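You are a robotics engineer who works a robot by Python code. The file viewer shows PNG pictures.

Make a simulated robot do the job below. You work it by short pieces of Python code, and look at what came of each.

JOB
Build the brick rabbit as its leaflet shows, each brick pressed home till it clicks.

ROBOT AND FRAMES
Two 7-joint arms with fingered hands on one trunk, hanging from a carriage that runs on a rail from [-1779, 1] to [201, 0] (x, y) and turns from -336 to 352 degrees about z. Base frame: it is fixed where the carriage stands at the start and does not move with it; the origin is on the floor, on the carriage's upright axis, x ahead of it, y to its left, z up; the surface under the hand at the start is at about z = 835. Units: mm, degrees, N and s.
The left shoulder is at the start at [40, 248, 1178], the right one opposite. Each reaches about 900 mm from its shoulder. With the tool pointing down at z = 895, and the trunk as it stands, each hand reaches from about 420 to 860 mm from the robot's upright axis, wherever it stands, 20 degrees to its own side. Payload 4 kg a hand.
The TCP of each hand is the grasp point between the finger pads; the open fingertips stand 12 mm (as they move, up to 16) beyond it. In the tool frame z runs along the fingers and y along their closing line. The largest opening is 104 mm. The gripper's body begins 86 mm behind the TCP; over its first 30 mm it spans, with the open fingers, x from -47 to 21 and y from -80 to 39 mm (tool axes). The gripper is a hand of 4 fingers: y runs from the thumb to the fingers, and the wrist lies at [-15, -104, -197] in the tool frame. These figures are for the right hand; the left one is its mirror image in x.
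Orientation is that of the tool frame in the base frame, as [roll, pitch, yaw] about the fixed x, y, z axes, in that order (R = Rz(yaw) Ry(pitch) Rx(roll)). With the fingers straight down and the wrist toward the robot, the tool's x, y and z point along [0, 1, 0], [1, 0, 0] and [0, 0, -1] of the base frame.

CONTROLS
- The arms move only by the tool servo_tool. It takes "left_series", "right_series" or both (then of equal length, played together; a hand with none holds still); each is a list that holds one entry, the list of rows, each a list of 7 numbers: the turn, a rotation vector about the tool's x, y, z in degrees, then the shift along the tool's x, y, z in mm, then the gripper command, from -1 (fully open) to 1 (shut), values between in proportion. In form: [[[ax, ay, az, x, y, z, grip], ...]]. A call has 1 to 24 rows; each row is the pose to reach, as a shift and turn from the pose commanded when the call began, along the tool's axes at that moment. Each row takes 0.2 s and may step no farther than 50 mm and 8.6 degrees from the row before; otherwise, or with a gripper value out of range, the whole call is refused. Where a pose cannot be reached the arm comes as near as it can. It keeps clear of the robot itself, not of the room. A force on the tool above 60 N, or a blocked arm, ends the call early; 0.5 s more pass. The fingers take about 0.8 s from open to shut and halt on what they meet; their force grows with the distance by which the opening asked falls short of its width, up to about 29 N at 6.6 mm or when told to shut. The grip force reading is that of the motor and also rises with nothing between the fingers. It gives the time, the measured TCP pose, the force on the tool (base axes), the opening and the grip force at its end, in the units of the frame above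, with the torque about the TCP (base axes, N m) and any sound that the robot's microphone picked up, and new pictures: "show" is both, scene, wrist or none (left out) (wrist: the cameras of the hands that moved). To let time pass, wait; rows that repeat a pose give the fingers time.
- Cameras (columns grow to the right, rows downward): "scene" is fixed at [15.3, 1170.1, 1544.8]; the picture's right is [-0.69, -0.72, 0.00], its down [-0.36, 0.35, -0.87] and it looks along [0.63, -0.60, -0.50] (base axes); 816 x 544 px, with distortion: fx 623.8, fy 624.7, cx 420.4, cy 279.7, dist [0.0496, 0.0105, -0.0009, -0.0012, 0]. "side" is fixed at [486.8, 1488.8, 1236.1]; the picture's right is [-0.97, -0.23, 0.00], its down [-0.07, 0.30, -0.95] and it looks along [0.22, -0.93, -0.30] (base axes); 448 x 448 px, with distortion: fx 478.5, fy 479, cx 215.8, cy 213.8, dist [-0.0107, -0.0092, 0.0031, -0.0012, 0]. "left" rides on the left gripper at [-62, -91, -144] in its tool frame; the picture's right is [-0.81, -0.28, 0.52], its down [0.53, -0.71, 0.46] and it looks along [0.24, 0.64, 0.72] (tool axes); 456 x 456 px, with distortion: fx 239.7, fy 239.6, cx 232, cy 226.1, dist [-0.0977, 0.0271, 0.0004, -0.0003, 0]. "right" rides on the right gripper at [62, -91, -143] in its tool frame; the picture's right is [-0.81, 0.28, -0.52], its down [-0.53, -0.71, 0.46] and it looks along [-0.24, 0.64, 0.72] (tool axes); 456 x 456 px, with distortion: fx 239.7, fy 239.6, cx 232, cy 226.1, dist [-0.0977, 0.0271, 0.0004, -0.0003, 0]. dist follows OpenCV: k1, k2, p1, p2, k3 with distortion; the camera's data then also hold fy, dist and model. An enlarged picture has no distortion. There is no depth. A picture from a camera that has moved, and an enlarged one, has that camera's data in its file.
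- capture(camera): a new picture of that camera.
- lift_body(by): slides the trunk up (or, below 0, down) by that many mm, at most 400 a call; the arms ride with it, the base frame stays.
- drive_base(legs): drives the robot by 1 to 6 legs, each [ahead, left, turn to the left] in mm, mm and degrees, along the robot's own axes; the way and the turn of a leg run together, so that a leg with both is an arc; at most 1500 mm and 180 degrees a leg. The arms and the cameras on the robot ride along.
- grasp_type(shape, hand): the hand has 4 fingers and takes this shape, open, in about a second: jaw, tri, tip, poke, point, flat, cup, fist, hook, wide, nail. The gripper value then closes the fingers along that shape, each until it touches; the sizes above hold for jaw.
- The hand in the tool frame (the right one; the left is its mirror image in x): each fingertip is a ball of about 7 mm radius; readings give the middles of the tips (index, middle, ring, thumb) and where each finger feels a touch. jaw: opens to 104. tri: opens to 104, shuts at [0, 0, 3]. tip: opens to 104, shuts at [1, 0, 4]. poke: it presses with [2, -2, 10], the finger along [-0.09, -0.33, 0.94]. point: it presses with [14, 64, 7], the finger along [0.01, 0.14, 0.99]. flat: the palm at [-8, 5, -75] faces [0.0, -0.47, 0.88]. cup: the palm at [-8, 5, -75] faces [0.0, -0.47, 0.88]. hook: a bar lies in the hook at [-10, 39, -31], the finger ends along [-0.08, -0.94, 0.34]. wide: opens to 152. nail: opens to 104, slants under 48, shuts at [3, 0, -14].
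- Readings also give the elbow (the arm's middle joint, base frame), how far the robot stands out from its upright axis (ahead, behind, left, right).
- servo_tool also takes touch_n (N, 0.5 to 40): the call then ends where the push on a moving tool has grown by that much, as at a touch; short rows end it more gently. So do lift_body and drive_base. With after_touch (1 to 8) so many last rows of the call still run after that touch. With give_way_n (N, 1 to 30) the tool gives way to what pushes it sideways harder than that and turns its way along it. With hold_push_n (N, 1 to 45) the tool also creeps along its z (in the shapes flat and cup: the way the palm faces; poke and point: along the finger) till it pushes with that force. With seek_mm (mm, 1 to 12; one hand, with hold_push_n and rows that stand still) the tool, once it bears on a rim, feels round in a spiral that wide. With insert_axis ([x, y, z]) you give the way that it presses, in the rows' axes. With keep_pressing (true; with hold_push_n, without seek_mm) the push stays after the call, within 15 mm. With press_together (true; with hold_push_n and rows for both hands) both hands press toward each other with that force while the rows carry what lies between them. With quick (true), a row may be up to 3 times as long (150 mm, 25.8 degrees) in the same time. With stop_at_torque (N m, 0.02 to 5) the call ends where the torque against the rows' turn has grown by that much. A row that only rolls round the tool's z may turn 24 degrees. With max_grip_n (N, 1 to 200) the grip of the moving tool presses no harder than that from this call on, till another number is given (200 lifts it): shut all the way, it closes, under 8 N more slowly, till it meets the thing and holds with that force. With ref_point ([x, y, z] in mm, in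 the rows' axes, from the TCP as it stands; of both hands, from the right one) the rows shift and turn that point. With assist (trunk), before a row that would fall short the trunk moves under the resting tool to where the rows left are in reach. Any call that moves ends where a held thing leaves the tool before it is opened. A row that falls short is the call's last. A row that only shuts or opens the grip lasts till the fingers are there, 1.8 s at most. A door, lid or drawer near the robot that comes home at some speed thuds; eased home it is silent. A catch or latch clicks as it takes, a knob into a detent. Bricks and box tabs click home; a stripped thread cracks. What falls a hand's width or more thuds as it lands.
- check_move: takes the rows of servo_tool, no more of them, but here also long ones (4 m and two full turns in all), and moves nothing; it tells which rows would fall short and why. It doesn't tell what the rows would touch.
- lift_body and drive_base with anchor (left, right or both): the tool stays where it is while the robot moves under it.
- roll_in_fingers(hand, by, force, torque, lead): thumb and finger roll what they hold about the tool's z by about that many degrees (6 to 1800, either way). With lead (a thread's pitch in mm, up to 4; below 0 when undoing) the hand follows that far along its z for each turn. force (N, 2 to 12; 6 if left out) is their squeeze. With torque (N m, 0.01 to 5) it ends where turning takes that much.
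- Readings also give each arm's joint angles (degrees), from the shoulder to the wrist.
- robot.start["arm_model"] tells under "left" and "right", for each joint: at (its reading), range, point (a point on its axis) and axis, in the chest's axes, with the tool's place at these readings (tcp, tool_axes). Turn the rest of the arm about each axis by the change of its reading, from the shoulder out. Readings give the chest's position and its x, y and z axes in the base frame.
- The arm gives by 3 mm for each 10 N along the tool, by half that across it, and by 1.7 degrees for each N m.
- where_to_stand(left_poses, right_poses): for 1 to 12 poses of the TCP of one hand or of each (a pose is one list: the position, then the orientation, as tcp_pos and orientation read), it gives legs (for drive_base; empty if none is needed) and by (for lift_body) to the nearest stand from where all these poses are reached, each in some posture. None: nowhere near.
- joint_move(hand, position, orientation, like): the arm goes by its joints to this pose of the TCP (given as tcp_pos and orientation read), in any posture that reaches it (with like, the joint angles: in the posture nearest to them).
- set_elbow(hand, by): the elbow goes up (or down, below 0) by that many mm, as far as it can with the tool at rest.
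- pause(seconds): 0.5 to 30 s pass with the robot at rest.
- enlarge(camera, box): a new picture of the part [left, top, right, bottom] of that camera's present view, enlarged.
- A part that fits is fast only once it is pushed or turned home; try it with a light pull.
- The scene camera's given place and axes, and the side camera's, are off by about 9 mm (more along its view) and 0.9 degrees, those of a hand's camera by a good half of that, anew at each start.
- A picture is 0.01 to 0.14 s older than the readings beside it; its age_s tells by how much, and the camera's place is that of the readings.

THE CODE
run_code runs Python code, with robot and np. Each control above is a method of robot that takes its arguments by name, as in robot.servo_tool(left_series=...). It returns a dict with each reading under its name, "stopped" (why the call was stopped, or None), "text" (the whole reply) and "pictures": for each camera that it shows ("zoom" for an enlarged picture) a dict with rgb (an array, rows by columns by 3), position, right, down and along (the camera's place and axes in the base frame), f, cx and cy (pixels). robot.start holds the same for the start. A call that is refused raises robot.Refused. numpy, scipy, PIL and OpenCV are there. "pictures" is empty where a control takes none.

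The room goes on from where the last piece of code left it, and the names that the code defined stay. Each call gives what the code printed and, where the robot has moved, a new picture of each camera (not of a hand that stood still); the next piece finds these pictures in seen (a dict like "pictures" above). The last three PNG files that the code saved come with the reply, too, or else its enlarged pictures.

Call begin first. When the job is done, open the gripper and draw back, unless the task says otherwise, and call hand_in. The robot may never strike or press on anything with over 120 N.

Request:
begin()

```text
The code runs in /workdir/runs/start0.
time_s: 0.0
left_tcp_pos: [396.0, 334.7, 1148.0]
left_orientation: [180.0, 0.0, 90.0]
left_wrist_force: [-0.3, -0.6, 0.4]
left_ft_torque: [-0.03, 0.01, -0.02]
left_gripper_width: 103.6
left_gripper_force: 0.0
left_shape: jaw
left_fingertips: [[-5.3, 58.4, 3.6], [10.3, 59.0, 4.2], [28.5, 60.0, 0.0], [-0.2, -58.9, 1.9]]
left_joint angles: [10.6, 89.4, 23.2, 134.5, 87.4, -88.1, 44.3]
left_elbow: [66.2, 572.7, 1193.3]
right_tcp_pos: [608.0, -24.8, 1160.9]
right_orientation: [-180.0, 0.0, 89.8]
right_wrist_force: [-0.6, -1.0, 0.4]
right_ft_torque: [-0.01, 0.01, -0.03]
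right_gripper_width: 103.7
right_gripper_force: 0.0
right_shape: jaw
right_fingertips: [[5.3, 57.8, 3.3], [-10.9, 58.3, 3.7], [-27.1, 59.3, -0.1], [-0.3, -59.1, 2.5]]
right_joint angles: [116.5, 21.6, -96.8, 85.5, -99.1, 78.7, -114.6]
right_elbow: [322.4, -339.4, 1314.0]
trunk travel left (down, up): [-300.0, 463.0]
robot x, y, heading: [-0.3, 3.4, 0.1]
stands out: [683.0, 94.0, 643.0, 410.0]
chest position: [-0.1, 0.9, 1178.9]
chest axes: [[1.0, 0.0, 0.0], [0.0, 1.0, 0.0], [0.0, 0.0, 1.0]]
at 0 s; pictures: scene, right, left, side
```

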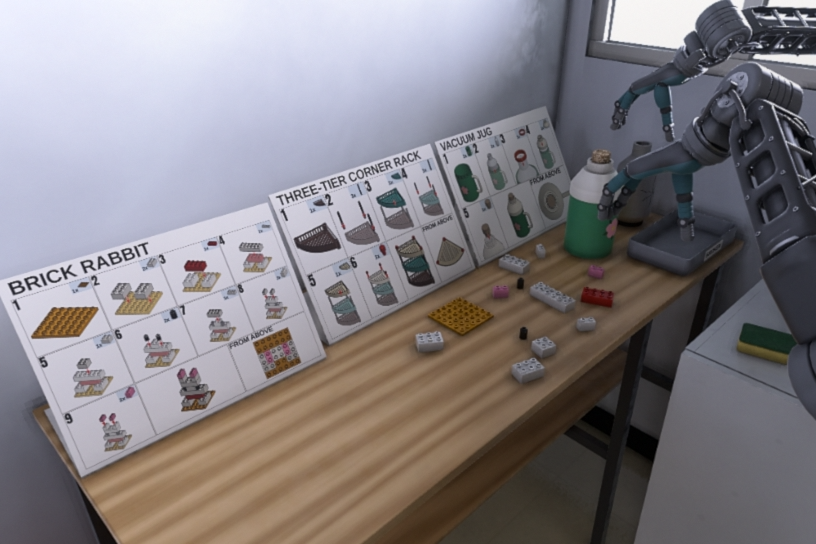

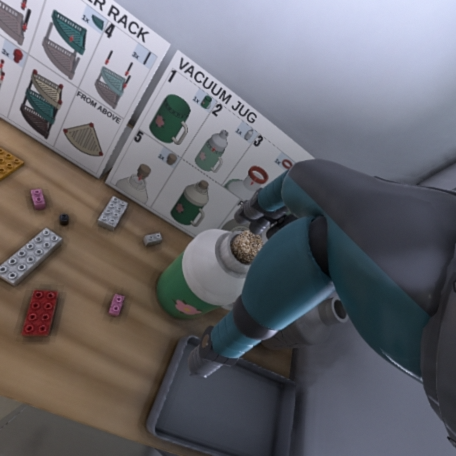

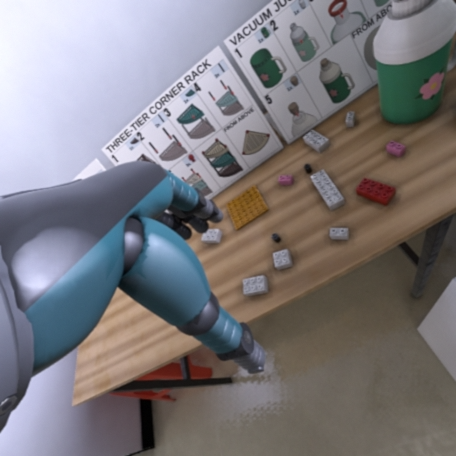

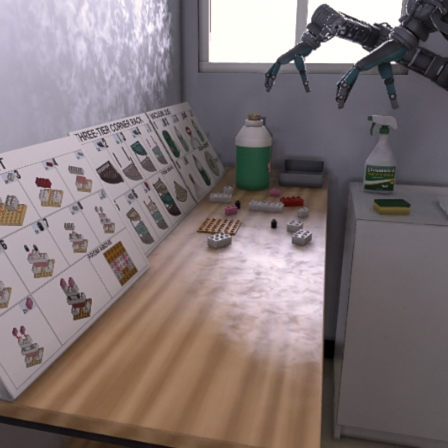

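```python
from PIL import Image
import cv2, os
def save(p, name, scale=1):
    a = p['rgb'] if isinstance(p, dict) else p
    im = Image.fromarray(a.astype(np.uint8))
    if scale!=1: im = im.resize((int(im.width*scale), int(im.height*scale)), Image.LANCZOS)
    im.save(name)
r = robot.enlarge(camera='scene', box=[0,195,330,480])
print(r['text'])
z = r['pictures']['zoom']; print({k:(v if k!='rgb' else v.shape) for k,v in z.items()})
save(z,'leaf.png')
r = robot.enlarge(camera='scene', box=[400,230,630,400])
save(r['pictures']['zoom'],'bricks.png')
print(robot.start.keys())
print(robot.start['arm_model'])
```

```text
1.91 times; it has an f, cx and cy of its own
{'position': array([  15.3, 1170.1, 1544.8]), 'right': array([-0.6904, -0.7234,  0.    ]), 'down': array([-0.3617,  0.3453, -0.866 ]), 'along': array([ 0.6264, -0.5979, -0.5001]), 'f': 1193.4, 'cx': 797.3, 'cy': 161.3, 'age_s': 0.045, 'rgb': (542, 816, 3)}
dict_keys(['stopped', 'text', 'time_s', 'left_tcp_pos', 'left_orientation', 'left_wrist_force', 'left_ft_torque', 'left_gripper_width', 'left_gripper_force', 'left_shape', 'left_fingertips', 'left_joint angles', 'left_elbow', 'right_tcp_pos', 'right_orientation', 'right_wrist_force', 'right_ft_torque', 'right_gripper_width', 'right_gripper_force', 'right_shape', 'right_fingertips', 'right_joint angles', 'right_elbow', 'trunk travel left (down, up)', 'robot x, y, heading', 'stands out', 'chest position', 'chest axes', 'pictures', 'arm_model'])
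{'left': {'at': [10.58, 89.37, 23.23, 134.51, 87.35, -88.13, 44.29], 'range': [[-66.0, 170.0], [-23.0, 147.0], [-147.0, 147.0], [2.0, 144.0], [-164.0, 164.0], [-115.0, 115.0], [-172.0, 172.0]], 'point': [[40.0, 176.5, 0.0], [40.0, 248.3, 0.0], [40.2, 345.6, -1.0], [66.2, 572.9, 13.6], [150.7, 516.4, 70.9], [291.9, 349.6, 167.5], [325.0, 349.6, 123.6]], 'axis': [[0.0, -1.0, 0.0], [0.983, 0.0, 0.1836], [-0.002, -0.9999, 0.0108], [0.5564, -0.0101, -0.8308], [-0.5911, 0.6979, -0.4044], [-0.5576, -0.7158, -0.4203], [-0.6018, -0.0001, 0.7986]], 'slides': [False, False, False, False, False, False, False], 'tcp': [396.4, 334.6, -29.7], 'tool_axes': [[-0.0001, 1.0, 0.0001], [1.0, 0.0001, 0.0], [0.0, 0.0001, -1.0]]}, 'right': {'at': [116.5, 21.57, -96.83, 85.49, -99.07, 78.69, -114.58], 'range': [[-66.0, 170.0], [-23.0, 147.0], [-147.0, 147.0], [2.0, 144.0], [-164.0, 164.0], [-115.0, 115.0], [-172.0, 172.0]], 'point': [[40.0, -176.5, 0.0], [40.0, -248.3, 0.0], [121.0, -284.1, 40.4], [321.7, -339.1, 136.4], [396.3, -252.3, 159.0], [502.4, -39.2, 180.3], [535.5, -39.2, 136.3]], 'axis': [[0.0, -1.0, 0.0], [0.4462, 0.0, -0.8949], [0.8323, -0.3676, 0.415], [-0.404, 0.1106, 0.9081], [0.4439, 0.8917, 0.0889], [-0.7262, 0.4161, -0.5473], [0.6019, 0.0, -0.7986]], 'slides': [False, False, False, False, False, False, False], 'tcp': [606.8, -24.2, -17.0], 'tool_axes': [[0.0001, 1.0, 0.0], [1.0, -0.0001, 0.0001], [0.0001, 0.0, -1.0]]}}
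at 0 s; pictures: leaf.png, bricks.png
```

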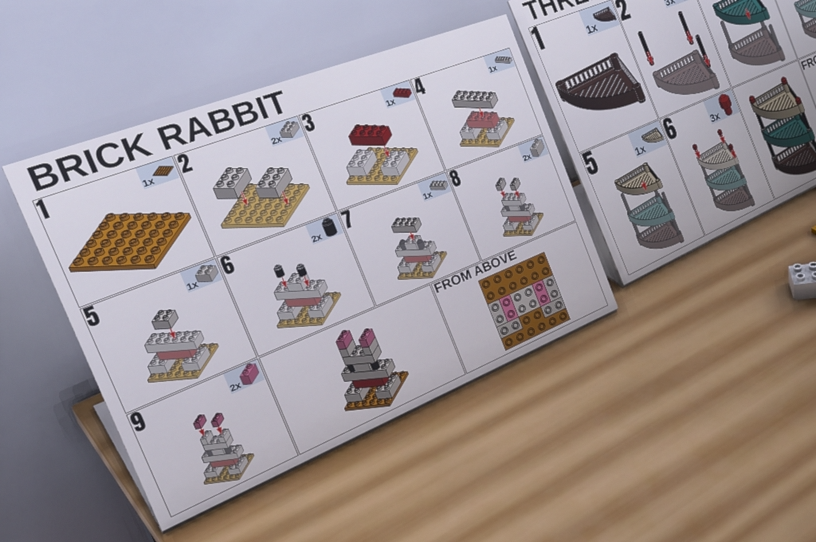

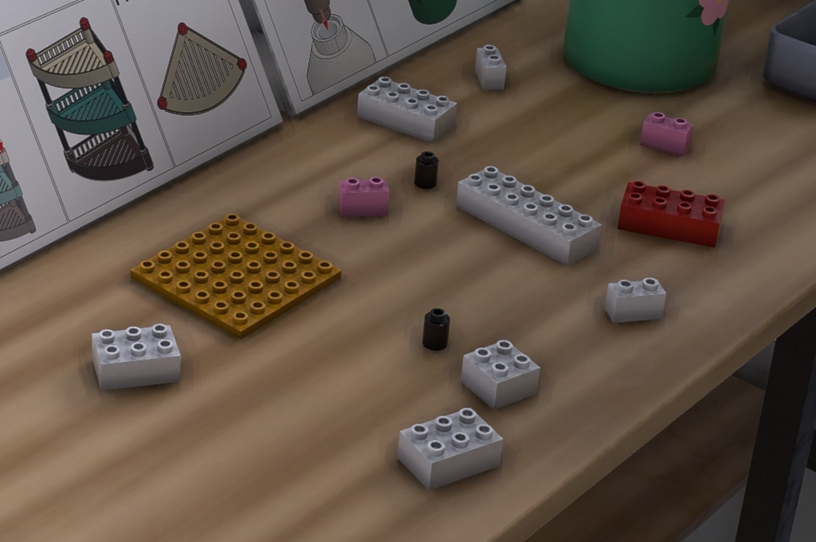

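```python
for i,b in enumerate([[15,268,180,350],[160,215,290,310],[35,315,190,410]]):
    r = robot.enlarge(camera='scene', box=b)
    print(r['text'])
    save(r['pictures']['zoom'],f'leaf{i}.png')
```

```text
5.17 times; it has an f, cx and cy of its own
5.73 times; it has an f, cx and cy of its own
5.47 times; it has an f, cx and cy of its own
at 0 s; pictures: leaf0.png, leaf1.png, leaf2.png
```

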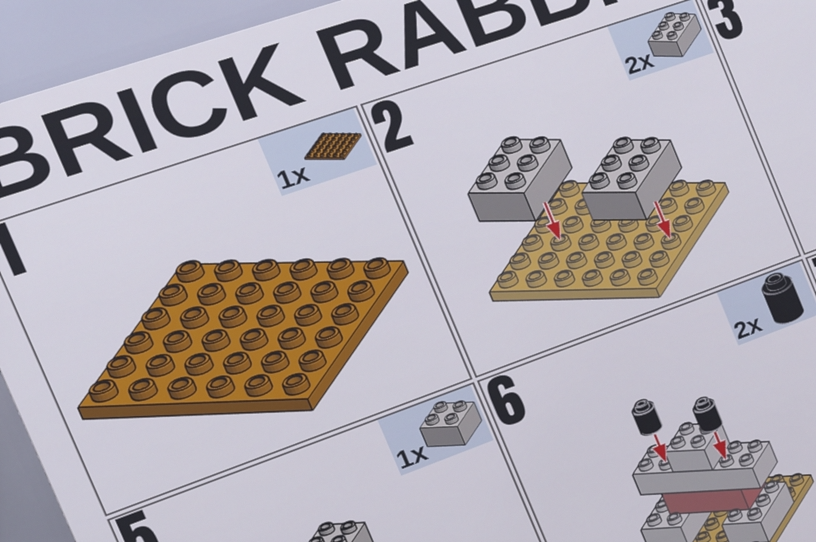

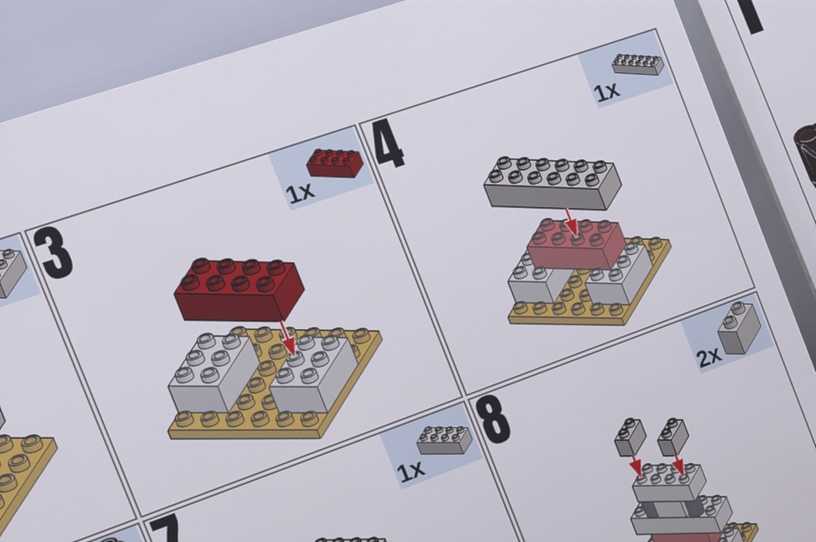

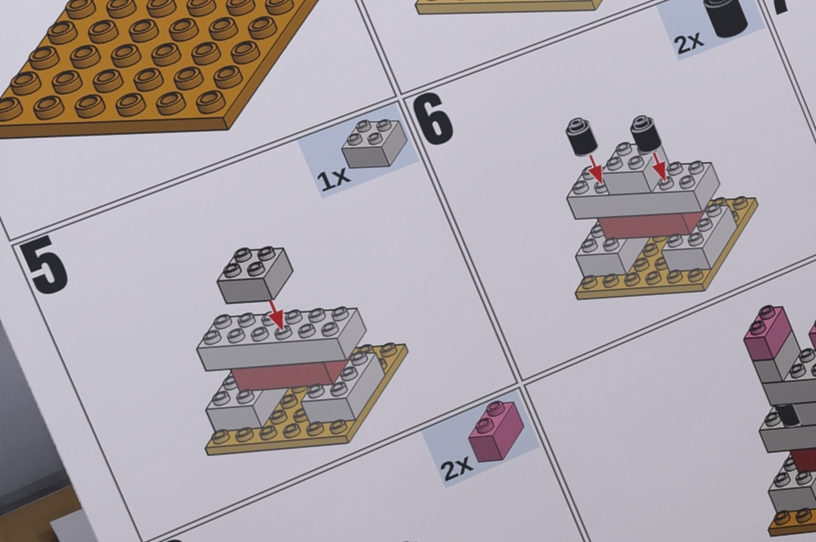

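```python
for i,b in enumerate([[180,270,310,355],[150,325,320,425],[60,375,190,470]]):
    r = robot.enlarge(camera='scene', box=b)
    print(r['text'])
    save(r['pictures']['zoom'],f'leaf{i}.png',1.3)
```

```text
6.36 times; it has an f, cx and cy of its own
4.87 times; it has an f, cx and cy of its own
5.74 times; it has an f, cx and cy of its own
at 0 s; pictures: leaf0.png, leaf1.png, leaf2.png
```

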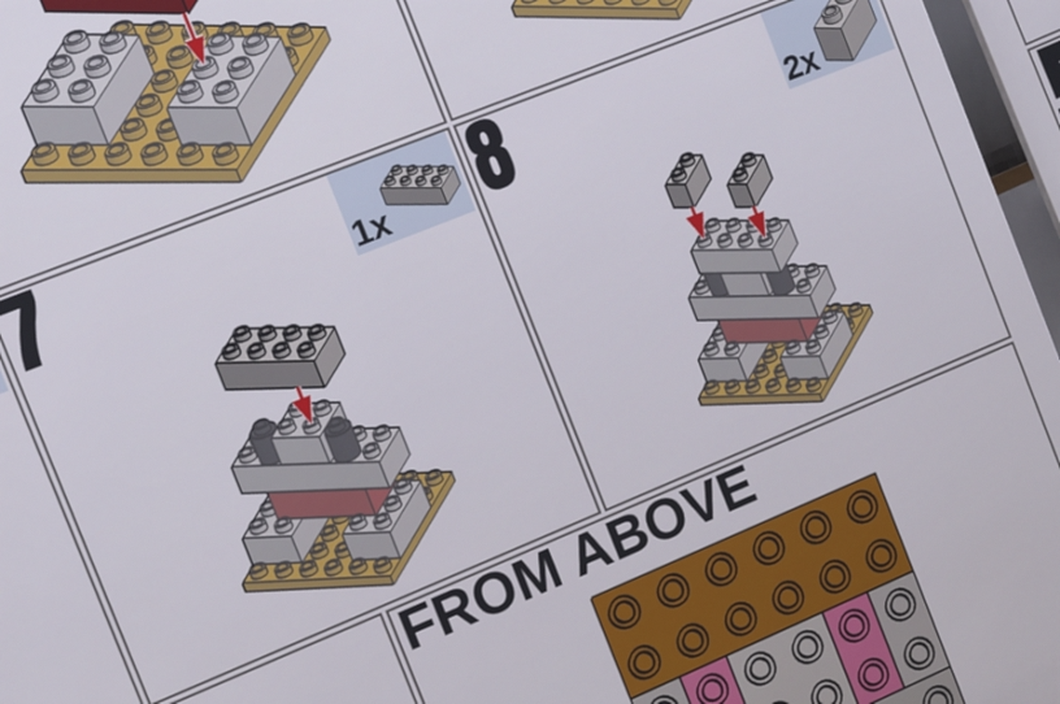

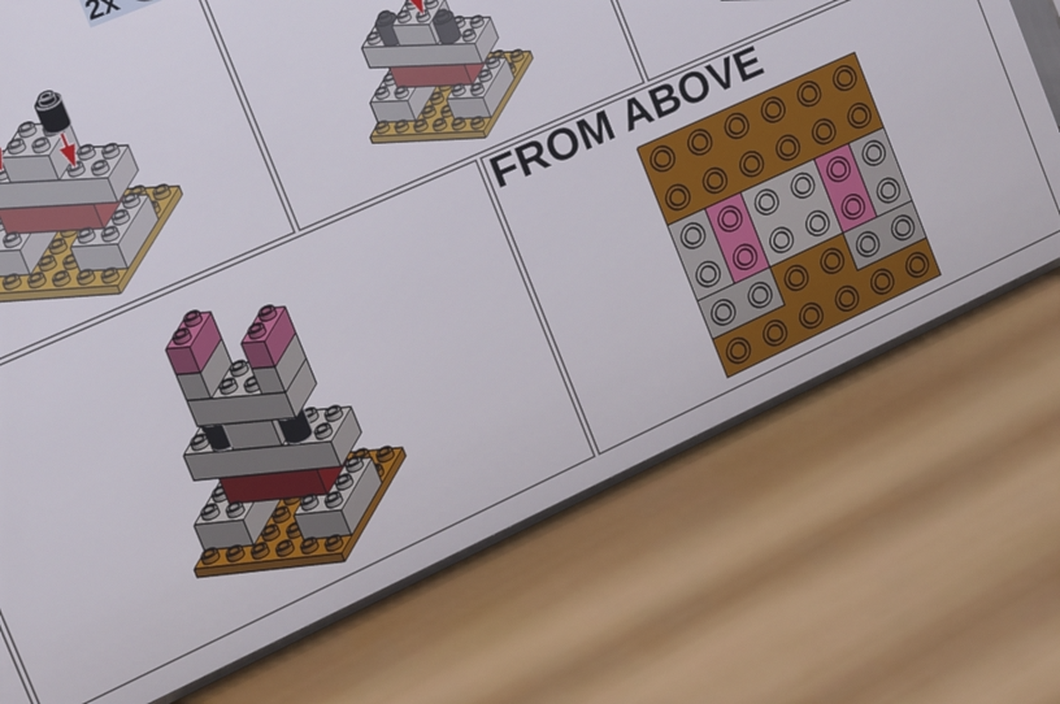

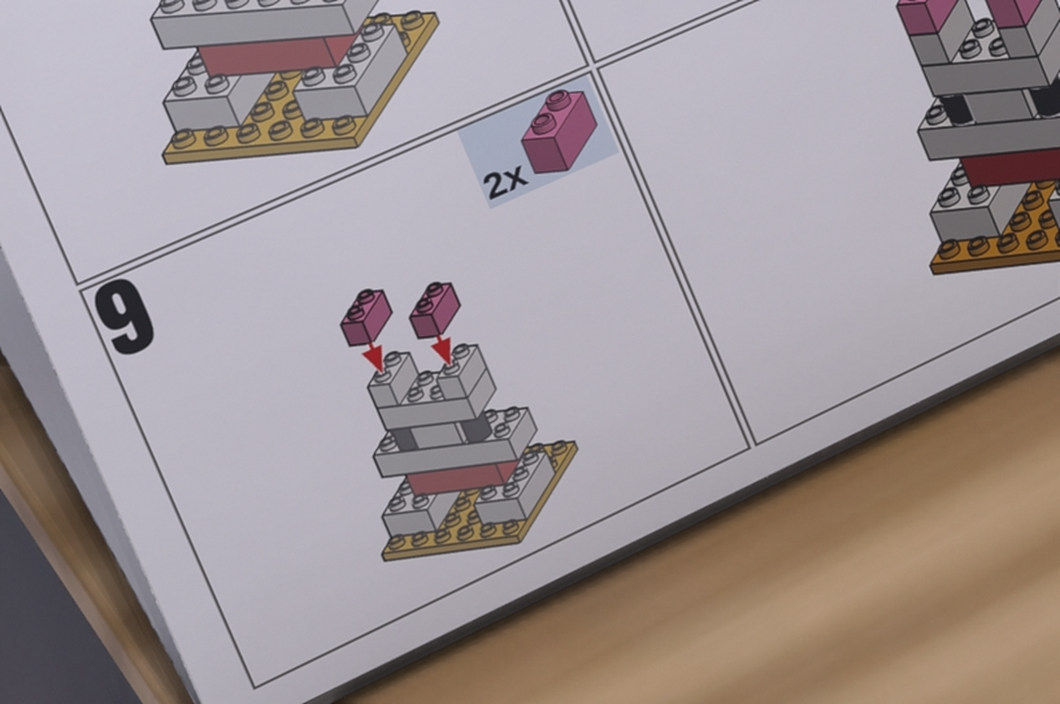

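```python
from scipy.spatial.transform import Rotation as Rot
np.set_printoptions(precision=2, suppress=True, linewidth=160)
for k,p in robot.start['pictures'].items():
    print(k,{a:(b if a!='rgb' else b.shape) for a,b in p.items()})
def camR(p): return np.array([p['right'],p['down'],p['along']],float)
def Kof(p): return np.array([[p['f'],0,p['cx']],[0,p.get('fy',p['f']),p['cy']],[0,0,1.]])
def ray(p,uv):
    uv=np.array(uv,float).reshape(-1,1,2)
    d=np.array(p.get('dist',[0,0,0,0,0]),float)
    n=cv2.undistortPointsIter(uv,Kof(p),d,None,None,(3,50,1e-9)).reshape(-1,2)
    v=np.c_[n,np.ones(len(n))]@camR(p)
    return v/np.linalg.norm(v,axis=1,keepdims=True)
def onz(p,uv,z):
    v=ray(p,uv); o=np.array(p['position'],float)
    return o+v*((z-o[2])/v[:,2])[:,None]
def proj(p,P):
    P=np.array(P,float).reshape(-1,3)
    c=(P-np.array(p['position']))@camR(p).T
    d=np.array(p.get('dist',[0,0,0,0,0]),float)
    uv,_=cv2.projectPoints(c,np.zeros(3),np.zeros(3),Kof(p),d)
    return uv.reshape(-1,2)
zb = robot.enlarge(camera='scene', box=[400,230,630,400])['pictures']['zoom']
print('plate',onz(zb,[[131,272],[231,214],[341,270],[240,331]],840))
for n,uv in dict(w23a=[135,342],w23b=[452,432],w22=[500,358],w12a=[637,286],red=[672,200],w26=[528,197],pinka=[365,185],pinkb=[668,120],w24=[407,96],w12b=[490,53],ka=[436,314],kb=[427,157]).items():
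    print(n,onz(zb,[uv],856))
r = robot.enlarge(camera='scene', box=[130,325,200,375]); save(r['pictures']['zoom'],'leaf0.png',1.3)
r = robot.enlarge(camera='scene', box=[195,300,255,350]); save(r['pictures']['zoom'],'leaf1.png',1.3)
r = robot.enlarge(camera='scene', box=[160,360,230,415]); save(r['pictures']['zoom'],'leaf2.png',1.3)
```

```text
scene {'position': array([  15.3, 1170.1, 1544.8]), 'right': array([-0.69, -0.72,  0.  ]), 'down': array([-0.36,  0.35, -0.87]), 'along': array([ 0.63, -0.6 , -0.5 ]), 'f': 623.8, 'cx': 420.4, 'cy': 279.7, 'fy': 624.7, 'dist': array([ 0.05,  0.01, -0.  , -0.  ,  0.  ]), 'model': 'radial', 'age_s': 0.045, 'rgb': (544, 816, 3)}
right {'position': array([ 515.3,   38.2, 1304.5]), 'right': array([ 0.28, -0.81,  0.52]), 'down': array([-0.71, -0.53, -0.45]), 'along': array([ 0.64, -0.24, -0.72]), 'f': 239.7, 'cx': 232.0, 'cy': 226.1, 'fy': 239.6, 'dist': array([-0.1 ,  0.03,  0.  , -0.  ,  0.  ]), 'model': 'radial', 'age_s': 0.037, 'rgb': (456, 456, 3)}
left {'position': array([ 305.6,  274. , 1292.3]), 'right': array([-0.28, -0.81, -0.52]), 'down': array([-0.71,  0.53, -0.45]), 'along': array([ 0.64,  0.24, -0.72]), 'f': 239.7, 'cx': 232.0, 'cy': 226.1, 'fy': 239.6, 'dist': array([-0.1 ,  0.03,  0.  , -0.  ,  0.  ]), 'model': 'radial', 'age_s': 0.042, 'rgb': (456, 456, 3)}
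side {'position': array([ 486.8, 1488.8, 1236.1]), 'right': array([-0.97, -0.23,  0.  ]), 'down': array([-0.07,  0.3 , -0.95]), 'along': array([ 0.22, -0.93, -0.3 ]), 'f': 478.5, 'cx': 215.8, 'cy': 213.8, 'fy': 479.0, 'dist': array([-0.01, -0.01,  0.  , -0.  ,  0.  ]), 'model': 'radial', 'age_s': 0.027, 'rgb': (448, 448, 3)}
plate [[781.69 417.15 840.  ]
 [786.11 318.7  840.  ]
 [689.96 317.63 840.  ]
 [688.18 414.76 840.  ]]
w23a [[708.3 485.5 856. ]]
w23b [[524.22 418.09 856.  ]]
w22 [[548.34 341.42 856.  ]]
w12a [[535.73 217.7  856.  ]]
red [[577.87 112.38 856.  ]]
w26 [[646.45 178.63 856.  ]]
pinka [[731.78 245.34 856.  ]]
pinkb [[640.95  18.69 856.  ]]
w24 [[792.66 125.15 856.  ]]
w12b [[792.87  25.26 856.  ]]
ka [[602.86 332.46 856.  ]]
kb [[726.63 185.13 856.  ]]
at 0 s; pictures: leaf0.png, leaf1.png, leaf2.png
```

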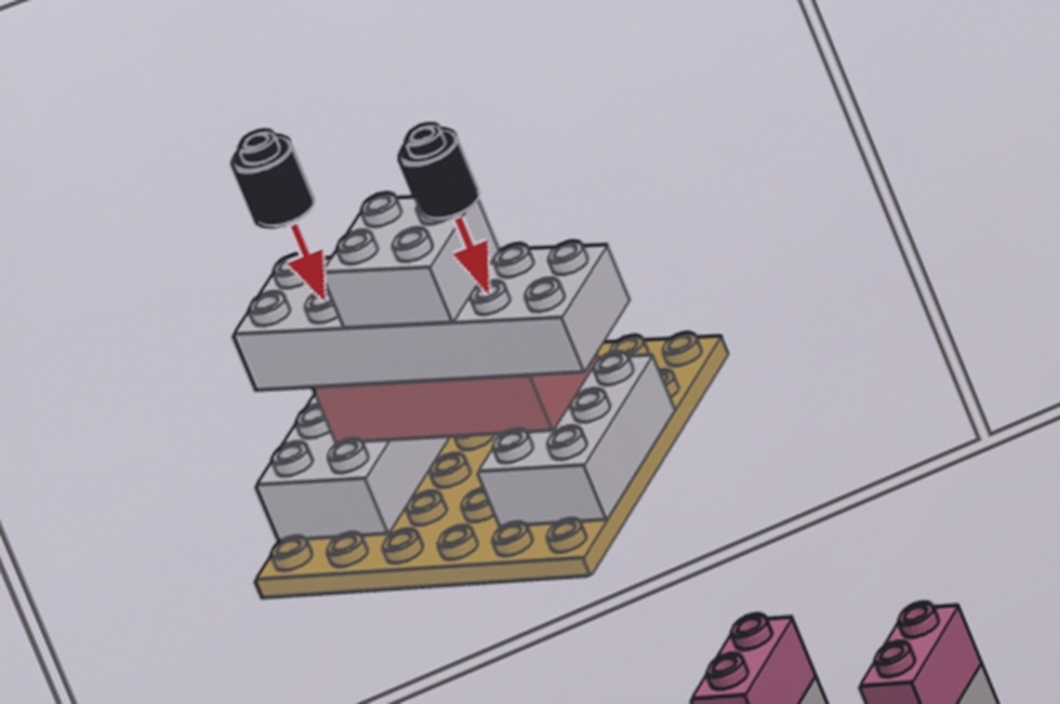

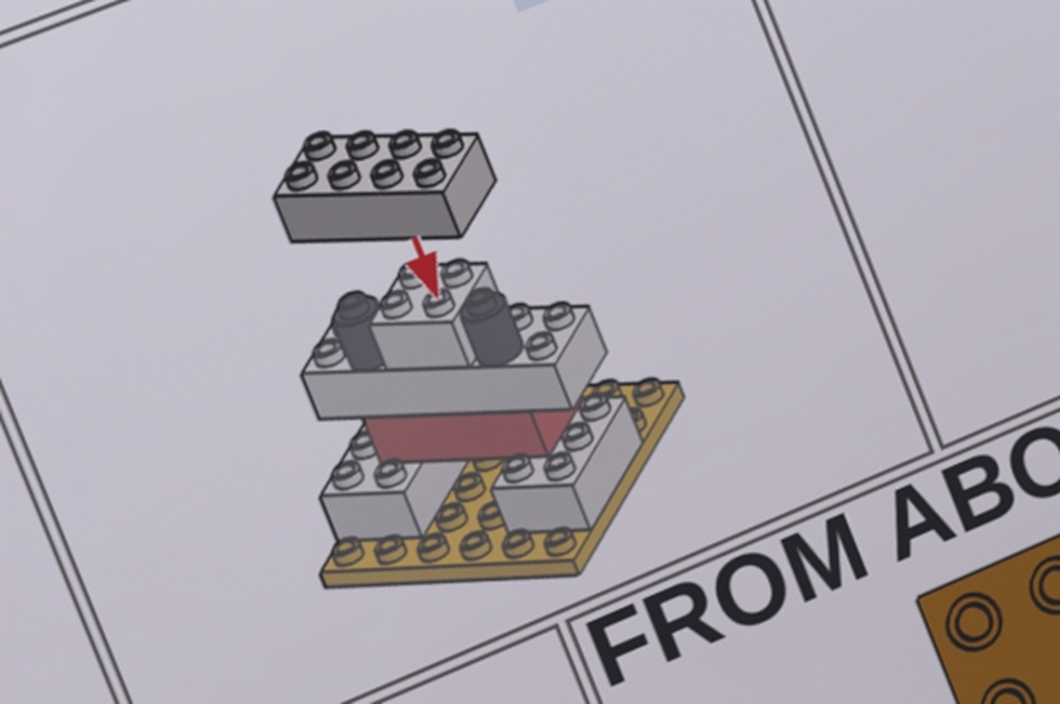

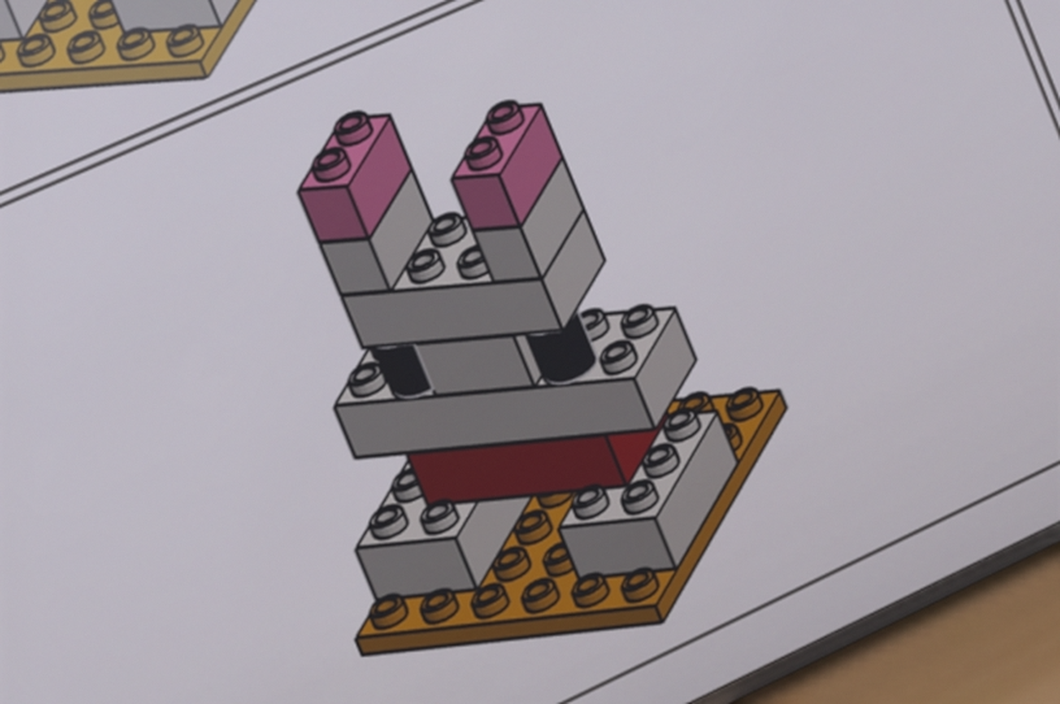

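```python
S0=robot.start['pictures']
def tri(obs):
    A=np.zeros((3,3));b=np.zeros(3)
    for p,uv in obs:
        v=ray(p,[uv])[0];M=np.eye(3)-np.outer(v,v);A+=M;b+=M@np.array(p['position'])
    X=np.linalg.solve(A,b)
    return X
sc=S0['scene'];sd=S0['side']
print('leaflet bottoms',onz(sc,[[80,474],[325,357],[328,344],[470,270],[478,266],[565,222]],835))
print('jug base',onz(sc,[[588,250]],835),'cork',tri([(sc,[601,152]),(sd,[255,116])]))
print('table edge',onz(sc,[[400,505],[650,312],[740,245]],835))
print('sponge',tri([(sc,[770,335]),(sd,[392,203])]))
print('board top',tri([(sc,[432,144]),(sd,[146,110])]),tri([(sc,[545,107]),(sd,[189,102])]))
print('spray',ray(sd,[[382,116],[380,192]]), onz(sd,[[380,192]],835))
for P in [[736,367,870],[793,25,860],[524,418,860],[793,125,860]]:
    r=robot.where_to_stand(left_poses=[P+[180,0,90]]);print(P,r['text'])
r=robot.where_to_stand(left_poses=[P+[180,0,y] for P in [[736,367,870],[793,25,860],[524,418,860],[793,125,860]] for y in (60,90,120)]);print(r['text'])
r=robot.enlarge(camera='side', box=[170,150,340,270]); save(r['pictures']['zoom'],'a.png',2)
r=robot.enlarge(camera='left', box=[190,100,420,330]); save(r['pictures']['zoom'],'b.png',2)
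```

```text
leaflet bottoms [[ 837.1  1071.38  835.  ]
 [ 818.63  649.93  835.  ]
 [ 848.21  621.3   835.  ]
 [ 857.04  206.35  835.  ]
 [ 857.09  178.32  835.  ]
 [ 859.61 -175.57  835.  ]]
jug base [[724.22 -79.16 835.  ]] cork [ 733.06  -91.75 1071.88]
table edge [[ 469.76  775.5   835.  ]
 [ 477.96   69.14  835.  ]
 [ 480.22 -370.96  835.  ]]
sponge [281.78 -50.02 814.53]
board top [ 993.21  201.36 1104.95] [ 999.22 -232.83 1100.17]
spray [[-0.1  -0.99 -0.1 ]
 [-0.11 -0.96 -0.25]] [[314.33 -86.99 835.  ]]
[736, 367, 870] legs: [[75.5, 0.0, 0.0]]
by: 0.0
[793, 25, 860] legs: [[197.4, -0.1, 0.0]]
by: 0.0
[524, 418, 860] legs: []
by: 0.0
[793, 125, 860] legs: [[150.0, -0.1, 0.0]]
by: 0.0
legs: [[75.5, 0.0, 0.0], [0.0, 0.0, -30.0]]
by: 0.0
at 0 s; pictures: scene, side, a.png, b.png
```

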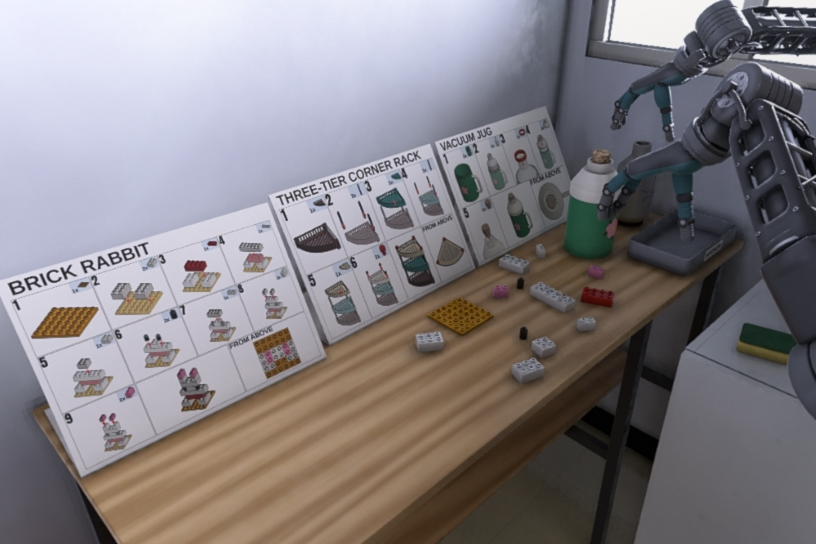

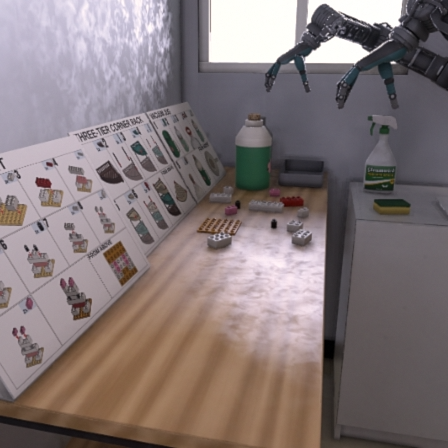

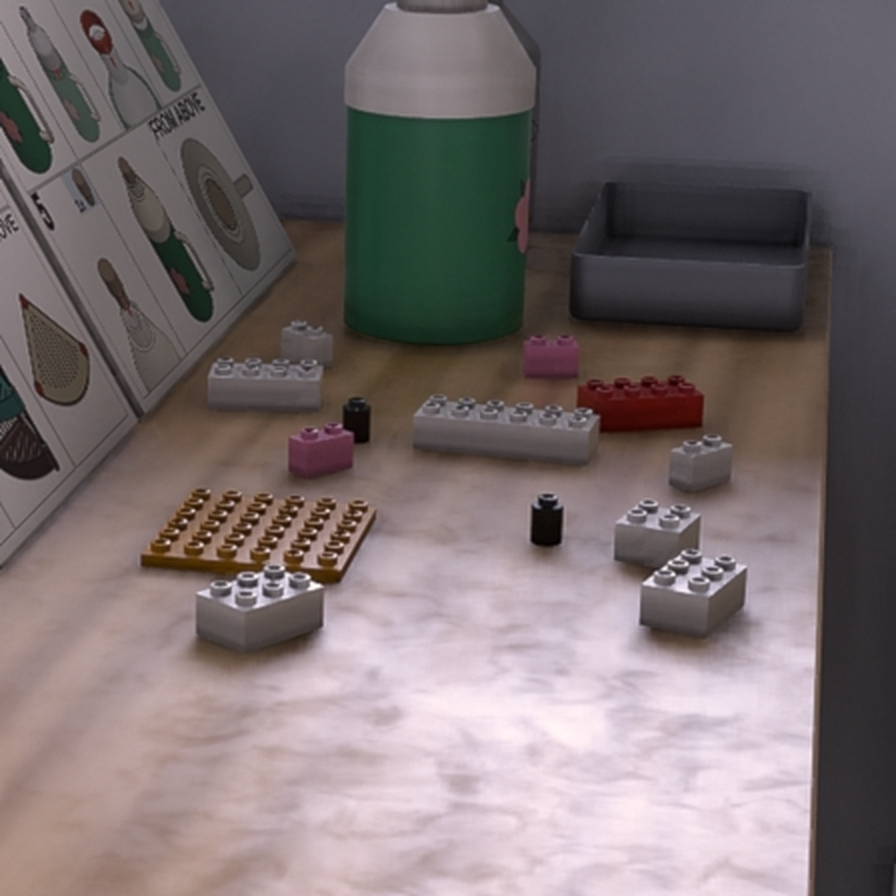

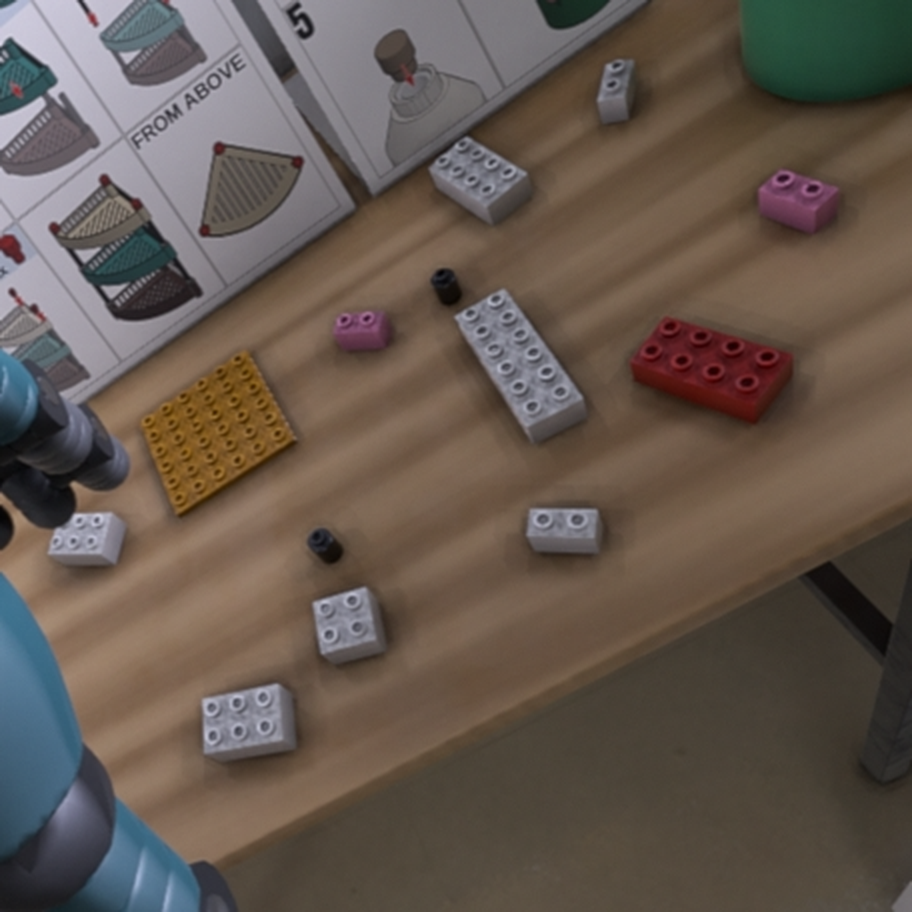

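```python
import time
ST=dict(robot.start)
GRIP={'left':-1.0,'right':-1.0}
def upd(r):
    for k,v in r.items():
        if k not in('pictures',): ST[k]=v
    return r
def pose(h='left',r=None):
    r=r or ST
    return np.array(r[h+'_tcp_pos'],float), Rot.from_euler('xyz',r[h+'_orientation'],degrees=True).as_matrix()
def RD(yaw,roll=180,pitch=0): return Rot.from_euler('xyz',[roll,pitch,yaw],degrees=True).as_matrix()
def rows_to(h,P,R,step=40,astep=7,grip=None,minrows=1):
    p0,R0=pose(h)
    if R is None: R=R0
    d=R0.T@(np.array(P,float)-p0); rv=np.degrees(Rot.from_matrix(R0.T@R).as_rotvec())
    n=max(minrows,int(np.ceil(max(np.linalg.norm(d)/step,np.linalg.norm(rv)/astep))))
    g=GRIP[h] if grip is None else grip
    return [list(map(float,np.r_[rv*k/n,d*k/n,g])) for k in range(1,n+1)]
def servo(h,rows,**kw):
    kw.setdefault('show','none')
    r=robot.servo_tool(**{h+'_series':[rows]},**kw); upd(r); GRIP[h]=rows[-1][6]
    return r
def brief(h='left',r=None):
    r=r or ST
    return f"t={r['time_s']} {h} pos={np.array(r[h+'_tcp_pos'])} ori={np.array(r[h+'_orientation'])} F={np.array(r[h+'_wrist_force'])} T={np.array(r[h+'_ft_torque'])} w={r[h+'_gripper_width']} gf={r[h+'_gripper_force']} stop={r['stopped']}"
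def move(h,P,R=None,step=40,astep=7,grip=None,fix=0,quiet=False,**kw):
    if R is None: R=pose(h)[1]
    while True:
        rows=rows_to(h,P,R,step,astep,grip)
        r=servo(h,rows[:24],**kw)
        if r['stopped'] or len(rows)<=24: break
    for i in range(fix):
        if r['stopped']: break
        p,Rm=pose(h)
        if np.linalg.norm(p-P)<0.25 and np.degrees(Rot.from_matrix(Rm.T@R).magnitude())<0.2: break
        if np.linalg.norm(p-P)>6: break
        r=servo(h,rows_to(h,P,R,step,astep,grip),**kw)
    if not quiet or r['stopped']: print(brief(h))
    p,Rm=pose(h)
    if not r['stopped'] and np.linalg.norm(p-P)>4: print('!! short',r['text'])
    return r
rows=rows_to('right',[470,-120,1230],RD(90))
print(robot.check_move(right_series=[rows])['text'])
r=move('right',[470,-120,1230],RD(90)); print(r['text'])
```

```text
every row is in reach
right fingertips at the last pose, as now bent (base frame): [[527.0, -114.0, 1227.0], [528.0, -131.0, 1226.0], [528.0, -148.0, 1230.0], [410.0, -120.0, 1228.0]]
t=1.1 right pos=[ 561.4  -52.9 1181.7] ori=[179.7  -0.1  90.1] F=[-0.3 -0.3 -0.1] T=[-0.01  0.02  0.  ] w=103.9 gf=0.0 stop=stopped in row 4 (right hand): the arm was blocked (forearm on something outside); the commanded pose is now the measured one
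time_s: 1.1
left_tcp_pos: [397.1, 334.5, 1148.5]
left_orientation: [180.0, 0.0, 90.0]
left_wrist_force: [0.3, 0.2, 0.6]
left_ft_torque: [0.02, -0.01, -0.01]
left_gripper_width: 103.6
left_gripper_force: 0.1
left_shape: jaw
left_fingertips: [[-5.3, 58.4, 3.6], [10.3, 59.0, 4.2], [28.5, 60.0, 0.0], [-0.2, -58.9, 1.9]]
left_joint angles: [10.6, 89.4, 23.2, 134.5, 87.3, -88.1, 44.3]
left_elbow: [66.2, 572.7, 1193.3]
right_tcp_pos: [561.4, -52.9, 1181.7]
right_orientation: [179.7, -0.1, 90.1]
right_wrist_force: [-0.3, -0.3, -0.1]
right_ft_torque: [-0.01, 0.02, 0.0]
right_gripper_width: 103.9
right_gripper_force: 0.0
right_shape: jaw
right_fingertips: [[5.3, 57.8, 3.3], [-10.9, 58.3, 3.7], [-27.1, 59.3, -0.1], [-0.3, -59.1, 2.5]]
right_joint angles: [119.9, 29.3, -95.0, 96.7, -97.4, 82.3, -111.9]
right_elbow: [300.0, -380.9, 1324.1]
right joints allow a turn about the tool's z of: [100.0, -50.0]
the right forearm leant on something, up to 44 N
trunk travel left (down, up): [-300.0, 463.0]
robot x, y, heading: [-0.2, 3.4, 0.1]
stands out: [637.0, 94.0, 643.0, 448.0]
chest position: [-0.1, 0.2, 1177.9]
chest axes: [[1.0, 0.0001, 0.0004], [-0.0001, 1.0, 0.0005], [-0.0004, -0.0005, 1.0]]
stops so far: 1
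stopped in row 4 (right hand): the arm was blocked (forearm on something outside); the commanded pose is now the measured one
at 1 s; pictures: scene, right, side
```

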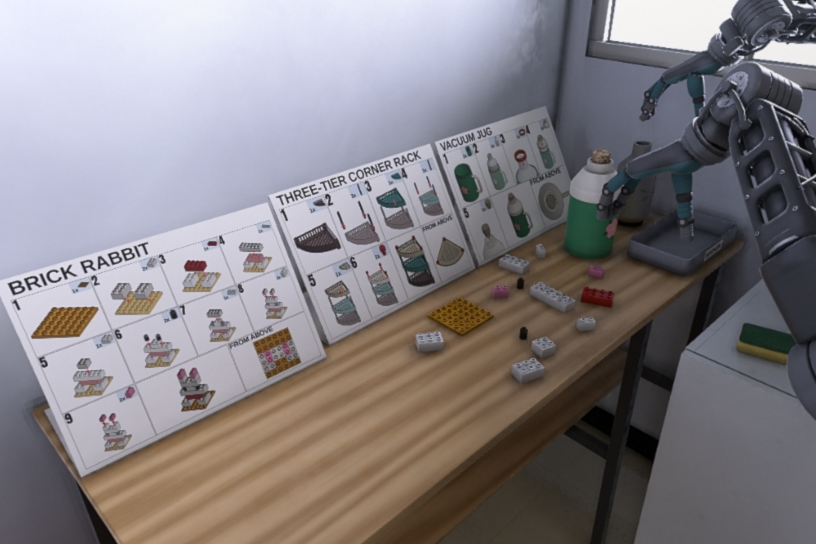

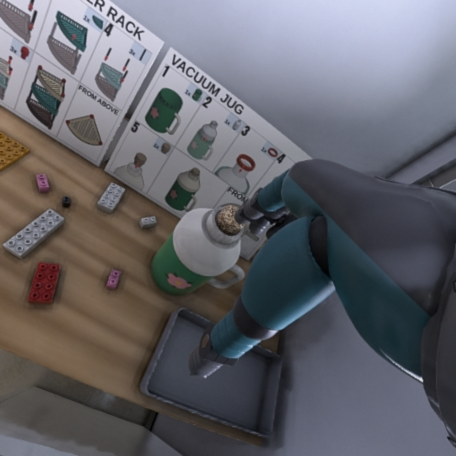

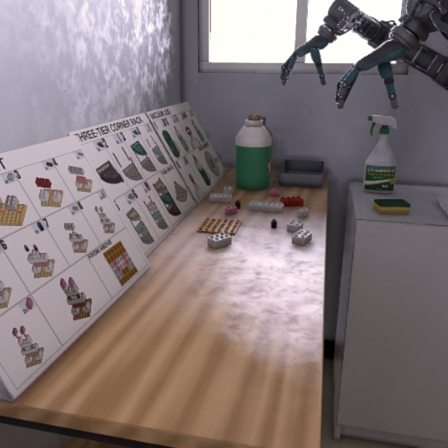

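```python
r=move('right',[600,-25,1175],RD(90),step=15); print(ST['right_elbow'],ST['stands out'])
r=move('right',[600,10,1190],RD(90),step=15); print(ST['right_elbow'],ST['stands out'])
print(r['text'])
```

```text
t=2.4 right pos=[ 600.9  -28.2 1175.2] ori=[179.7   0.   90.1] F=[0.4 0.  0. ] T=[ 0.   -0.03 -0.01] w=103.9 gf=0.1 stop=None
[317.9, -340.7, 1319.5] [676.0, 94.0, 643.0, 413.0]
t=3.4 right pos=[ 600.3   10.1 1191.9] ori=[-179.7    0.2   89.9] F=[-0.8  0.5 -0.6] T=[ 0.02 -0.03 -0.01] w=103.9 gf=0.1 stop=None
[324.3, -304.8, 1326.9] [677.0, 94.0, 643.0, 373.0]
time_s: 3.4
left_tcp_pos: [396.9, 334.7, 1148.5]
left_orientation: [180.0, 0.0, 90.0]
left_wrist_force: [0.2, 0.2, 1.1]
left_ft_torque: [0.01, -0.02, 0.0]
left_gripper_width: 103.6
left_gripper_force: 0.0
left_shape: jaw
left_fingertips: [[-5.3, 58.4, 3.6], [10.3, 59.0, 4.2], [28.5, 60.0, 0.0], [-0.2, -58.9, 1.9]]
left_joint angles: [10.6, 89.4, 23.2, 134.5, 87.4, -88.1, 44.3]
left_elbow: [66.2, 572.7, 1193.3]
right_tcp_pos: [600.3, 10.1, 1191.9]
right_orientation: [-179.7, 0.2, 89.9]
right_wrist_force: [-0.8, 0.5, -0.6]
right_ft_torque: [0.02, -0.03, -0.01]
right_gripper_width: 103.9
right_gripper_force: 0.1
right_shape: jaw
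right_fingertips: [[5.3, 57.8, 3.3], [-10.9, 58.3, 3.7], [-27.1, 59.3, -0.1], [-0.3, -59.1, 2.5]]
right_joint angles: [118.1, 15.3, -94.5, 79.4, -97.2, 82.0, -115.3]
right_elbow: [324.3, -304.8, 1326.9]
right joints allow a turn about the tool's z of: [80.0, -50.0]
trunk travel left (down, up): [-300.0, 463.0]
robot x, y, heading: [-0.3, 3.4, 0.1]
stands out: [677.0, 94.0, 643.0, 373.0]
chest position: [-0.7, 0.0, 1178.0]
chest axes: [[1.0, 0.0, 0.0001], [0.0, 1.0, 0.0002], [-0.0001, -0.0002, 1.0]]
stops so far: 1
at 3 s; pictures: scene, right, side
```

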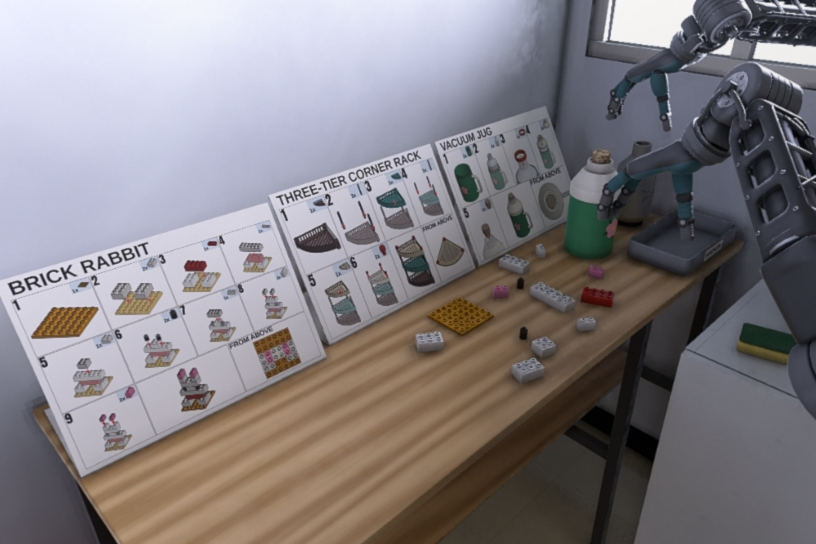

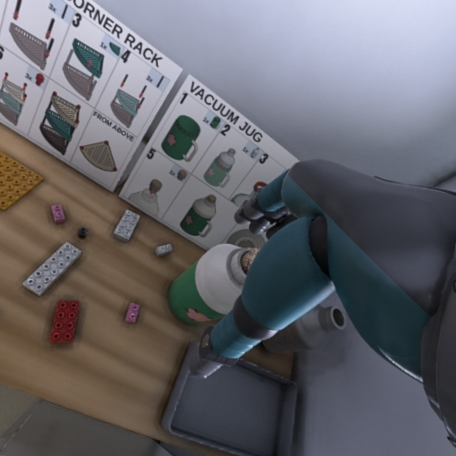

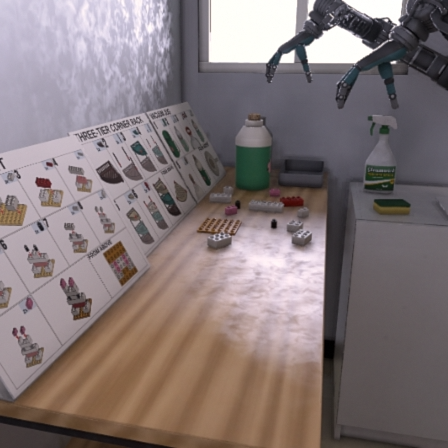

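```python
r=upd(robot.drive_base(legs=[[120,0,0]],touch_n=5)); print(r['text'])
```

```text
time_s: 6.3
left_tcp_pos: [517.8, 334.9, 1148.6]
left_orientation: [180.0, 0.0, 90.1]
left_wrist_force: [-0.8, -0.6, 0.1]
left_ft_torque: [-0.01, 0.0, -0.01]
left_gripper_width: 103.6
left_gripper_force: 0.0
left_shape: jaw
left_fingertips: [[-5.3, 58.4, 3.6], [10.3, 59.0, 4.2], [28.5, 60.0, 0.0], [-0.2, -58.9, 1.9]]
left_joint angles: [10.6, 89.4, 23.2, 134.5, 87.4, -88.1, 44.3]
left_elbow: [188.3, 572.5, 1194.0]
right_tcp_pos: [721.8, 11.4, 1190.7]
right_orientation: [-179.8, 0.2, 90.0]
right_wrist_force: [1.0, 0.1, 0.0]
right_ft_torque: [0.01, -0.02, -0.01]
right_gripper_width: 103.9
right_gripper_force: 0.1
right_shape: jaw
right_fingertips: [[5.3, 57.8, 3.3], [-10.9, 58.3, 3.7], [-27.1, 59.3, -0.1], [-0.3, -59.1, 2.5]]
right_joint angles: [118.1, 15.5, -94.5, 79.7, -97.3, 82.0, -115.1]
right_elbow: [445.2, -306.9, 1329.4]
trunk travel left (down, up): [-300.0, 463.0]
robot x, y, heading: [118.8, 0.1, 0.1]
stands out: [677.0, 94.0, 643.0, 374.0]
chest position: [121.9, -0.2, 1177.5]
chest axes: [[1.0, 0.0014, 0.0003], [-0.0014, 1.0, 0.0], [-0.0003, 0.0, 1.0]]
stops so far: 1
at 6 s; pictures: scene, right, left, side
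```

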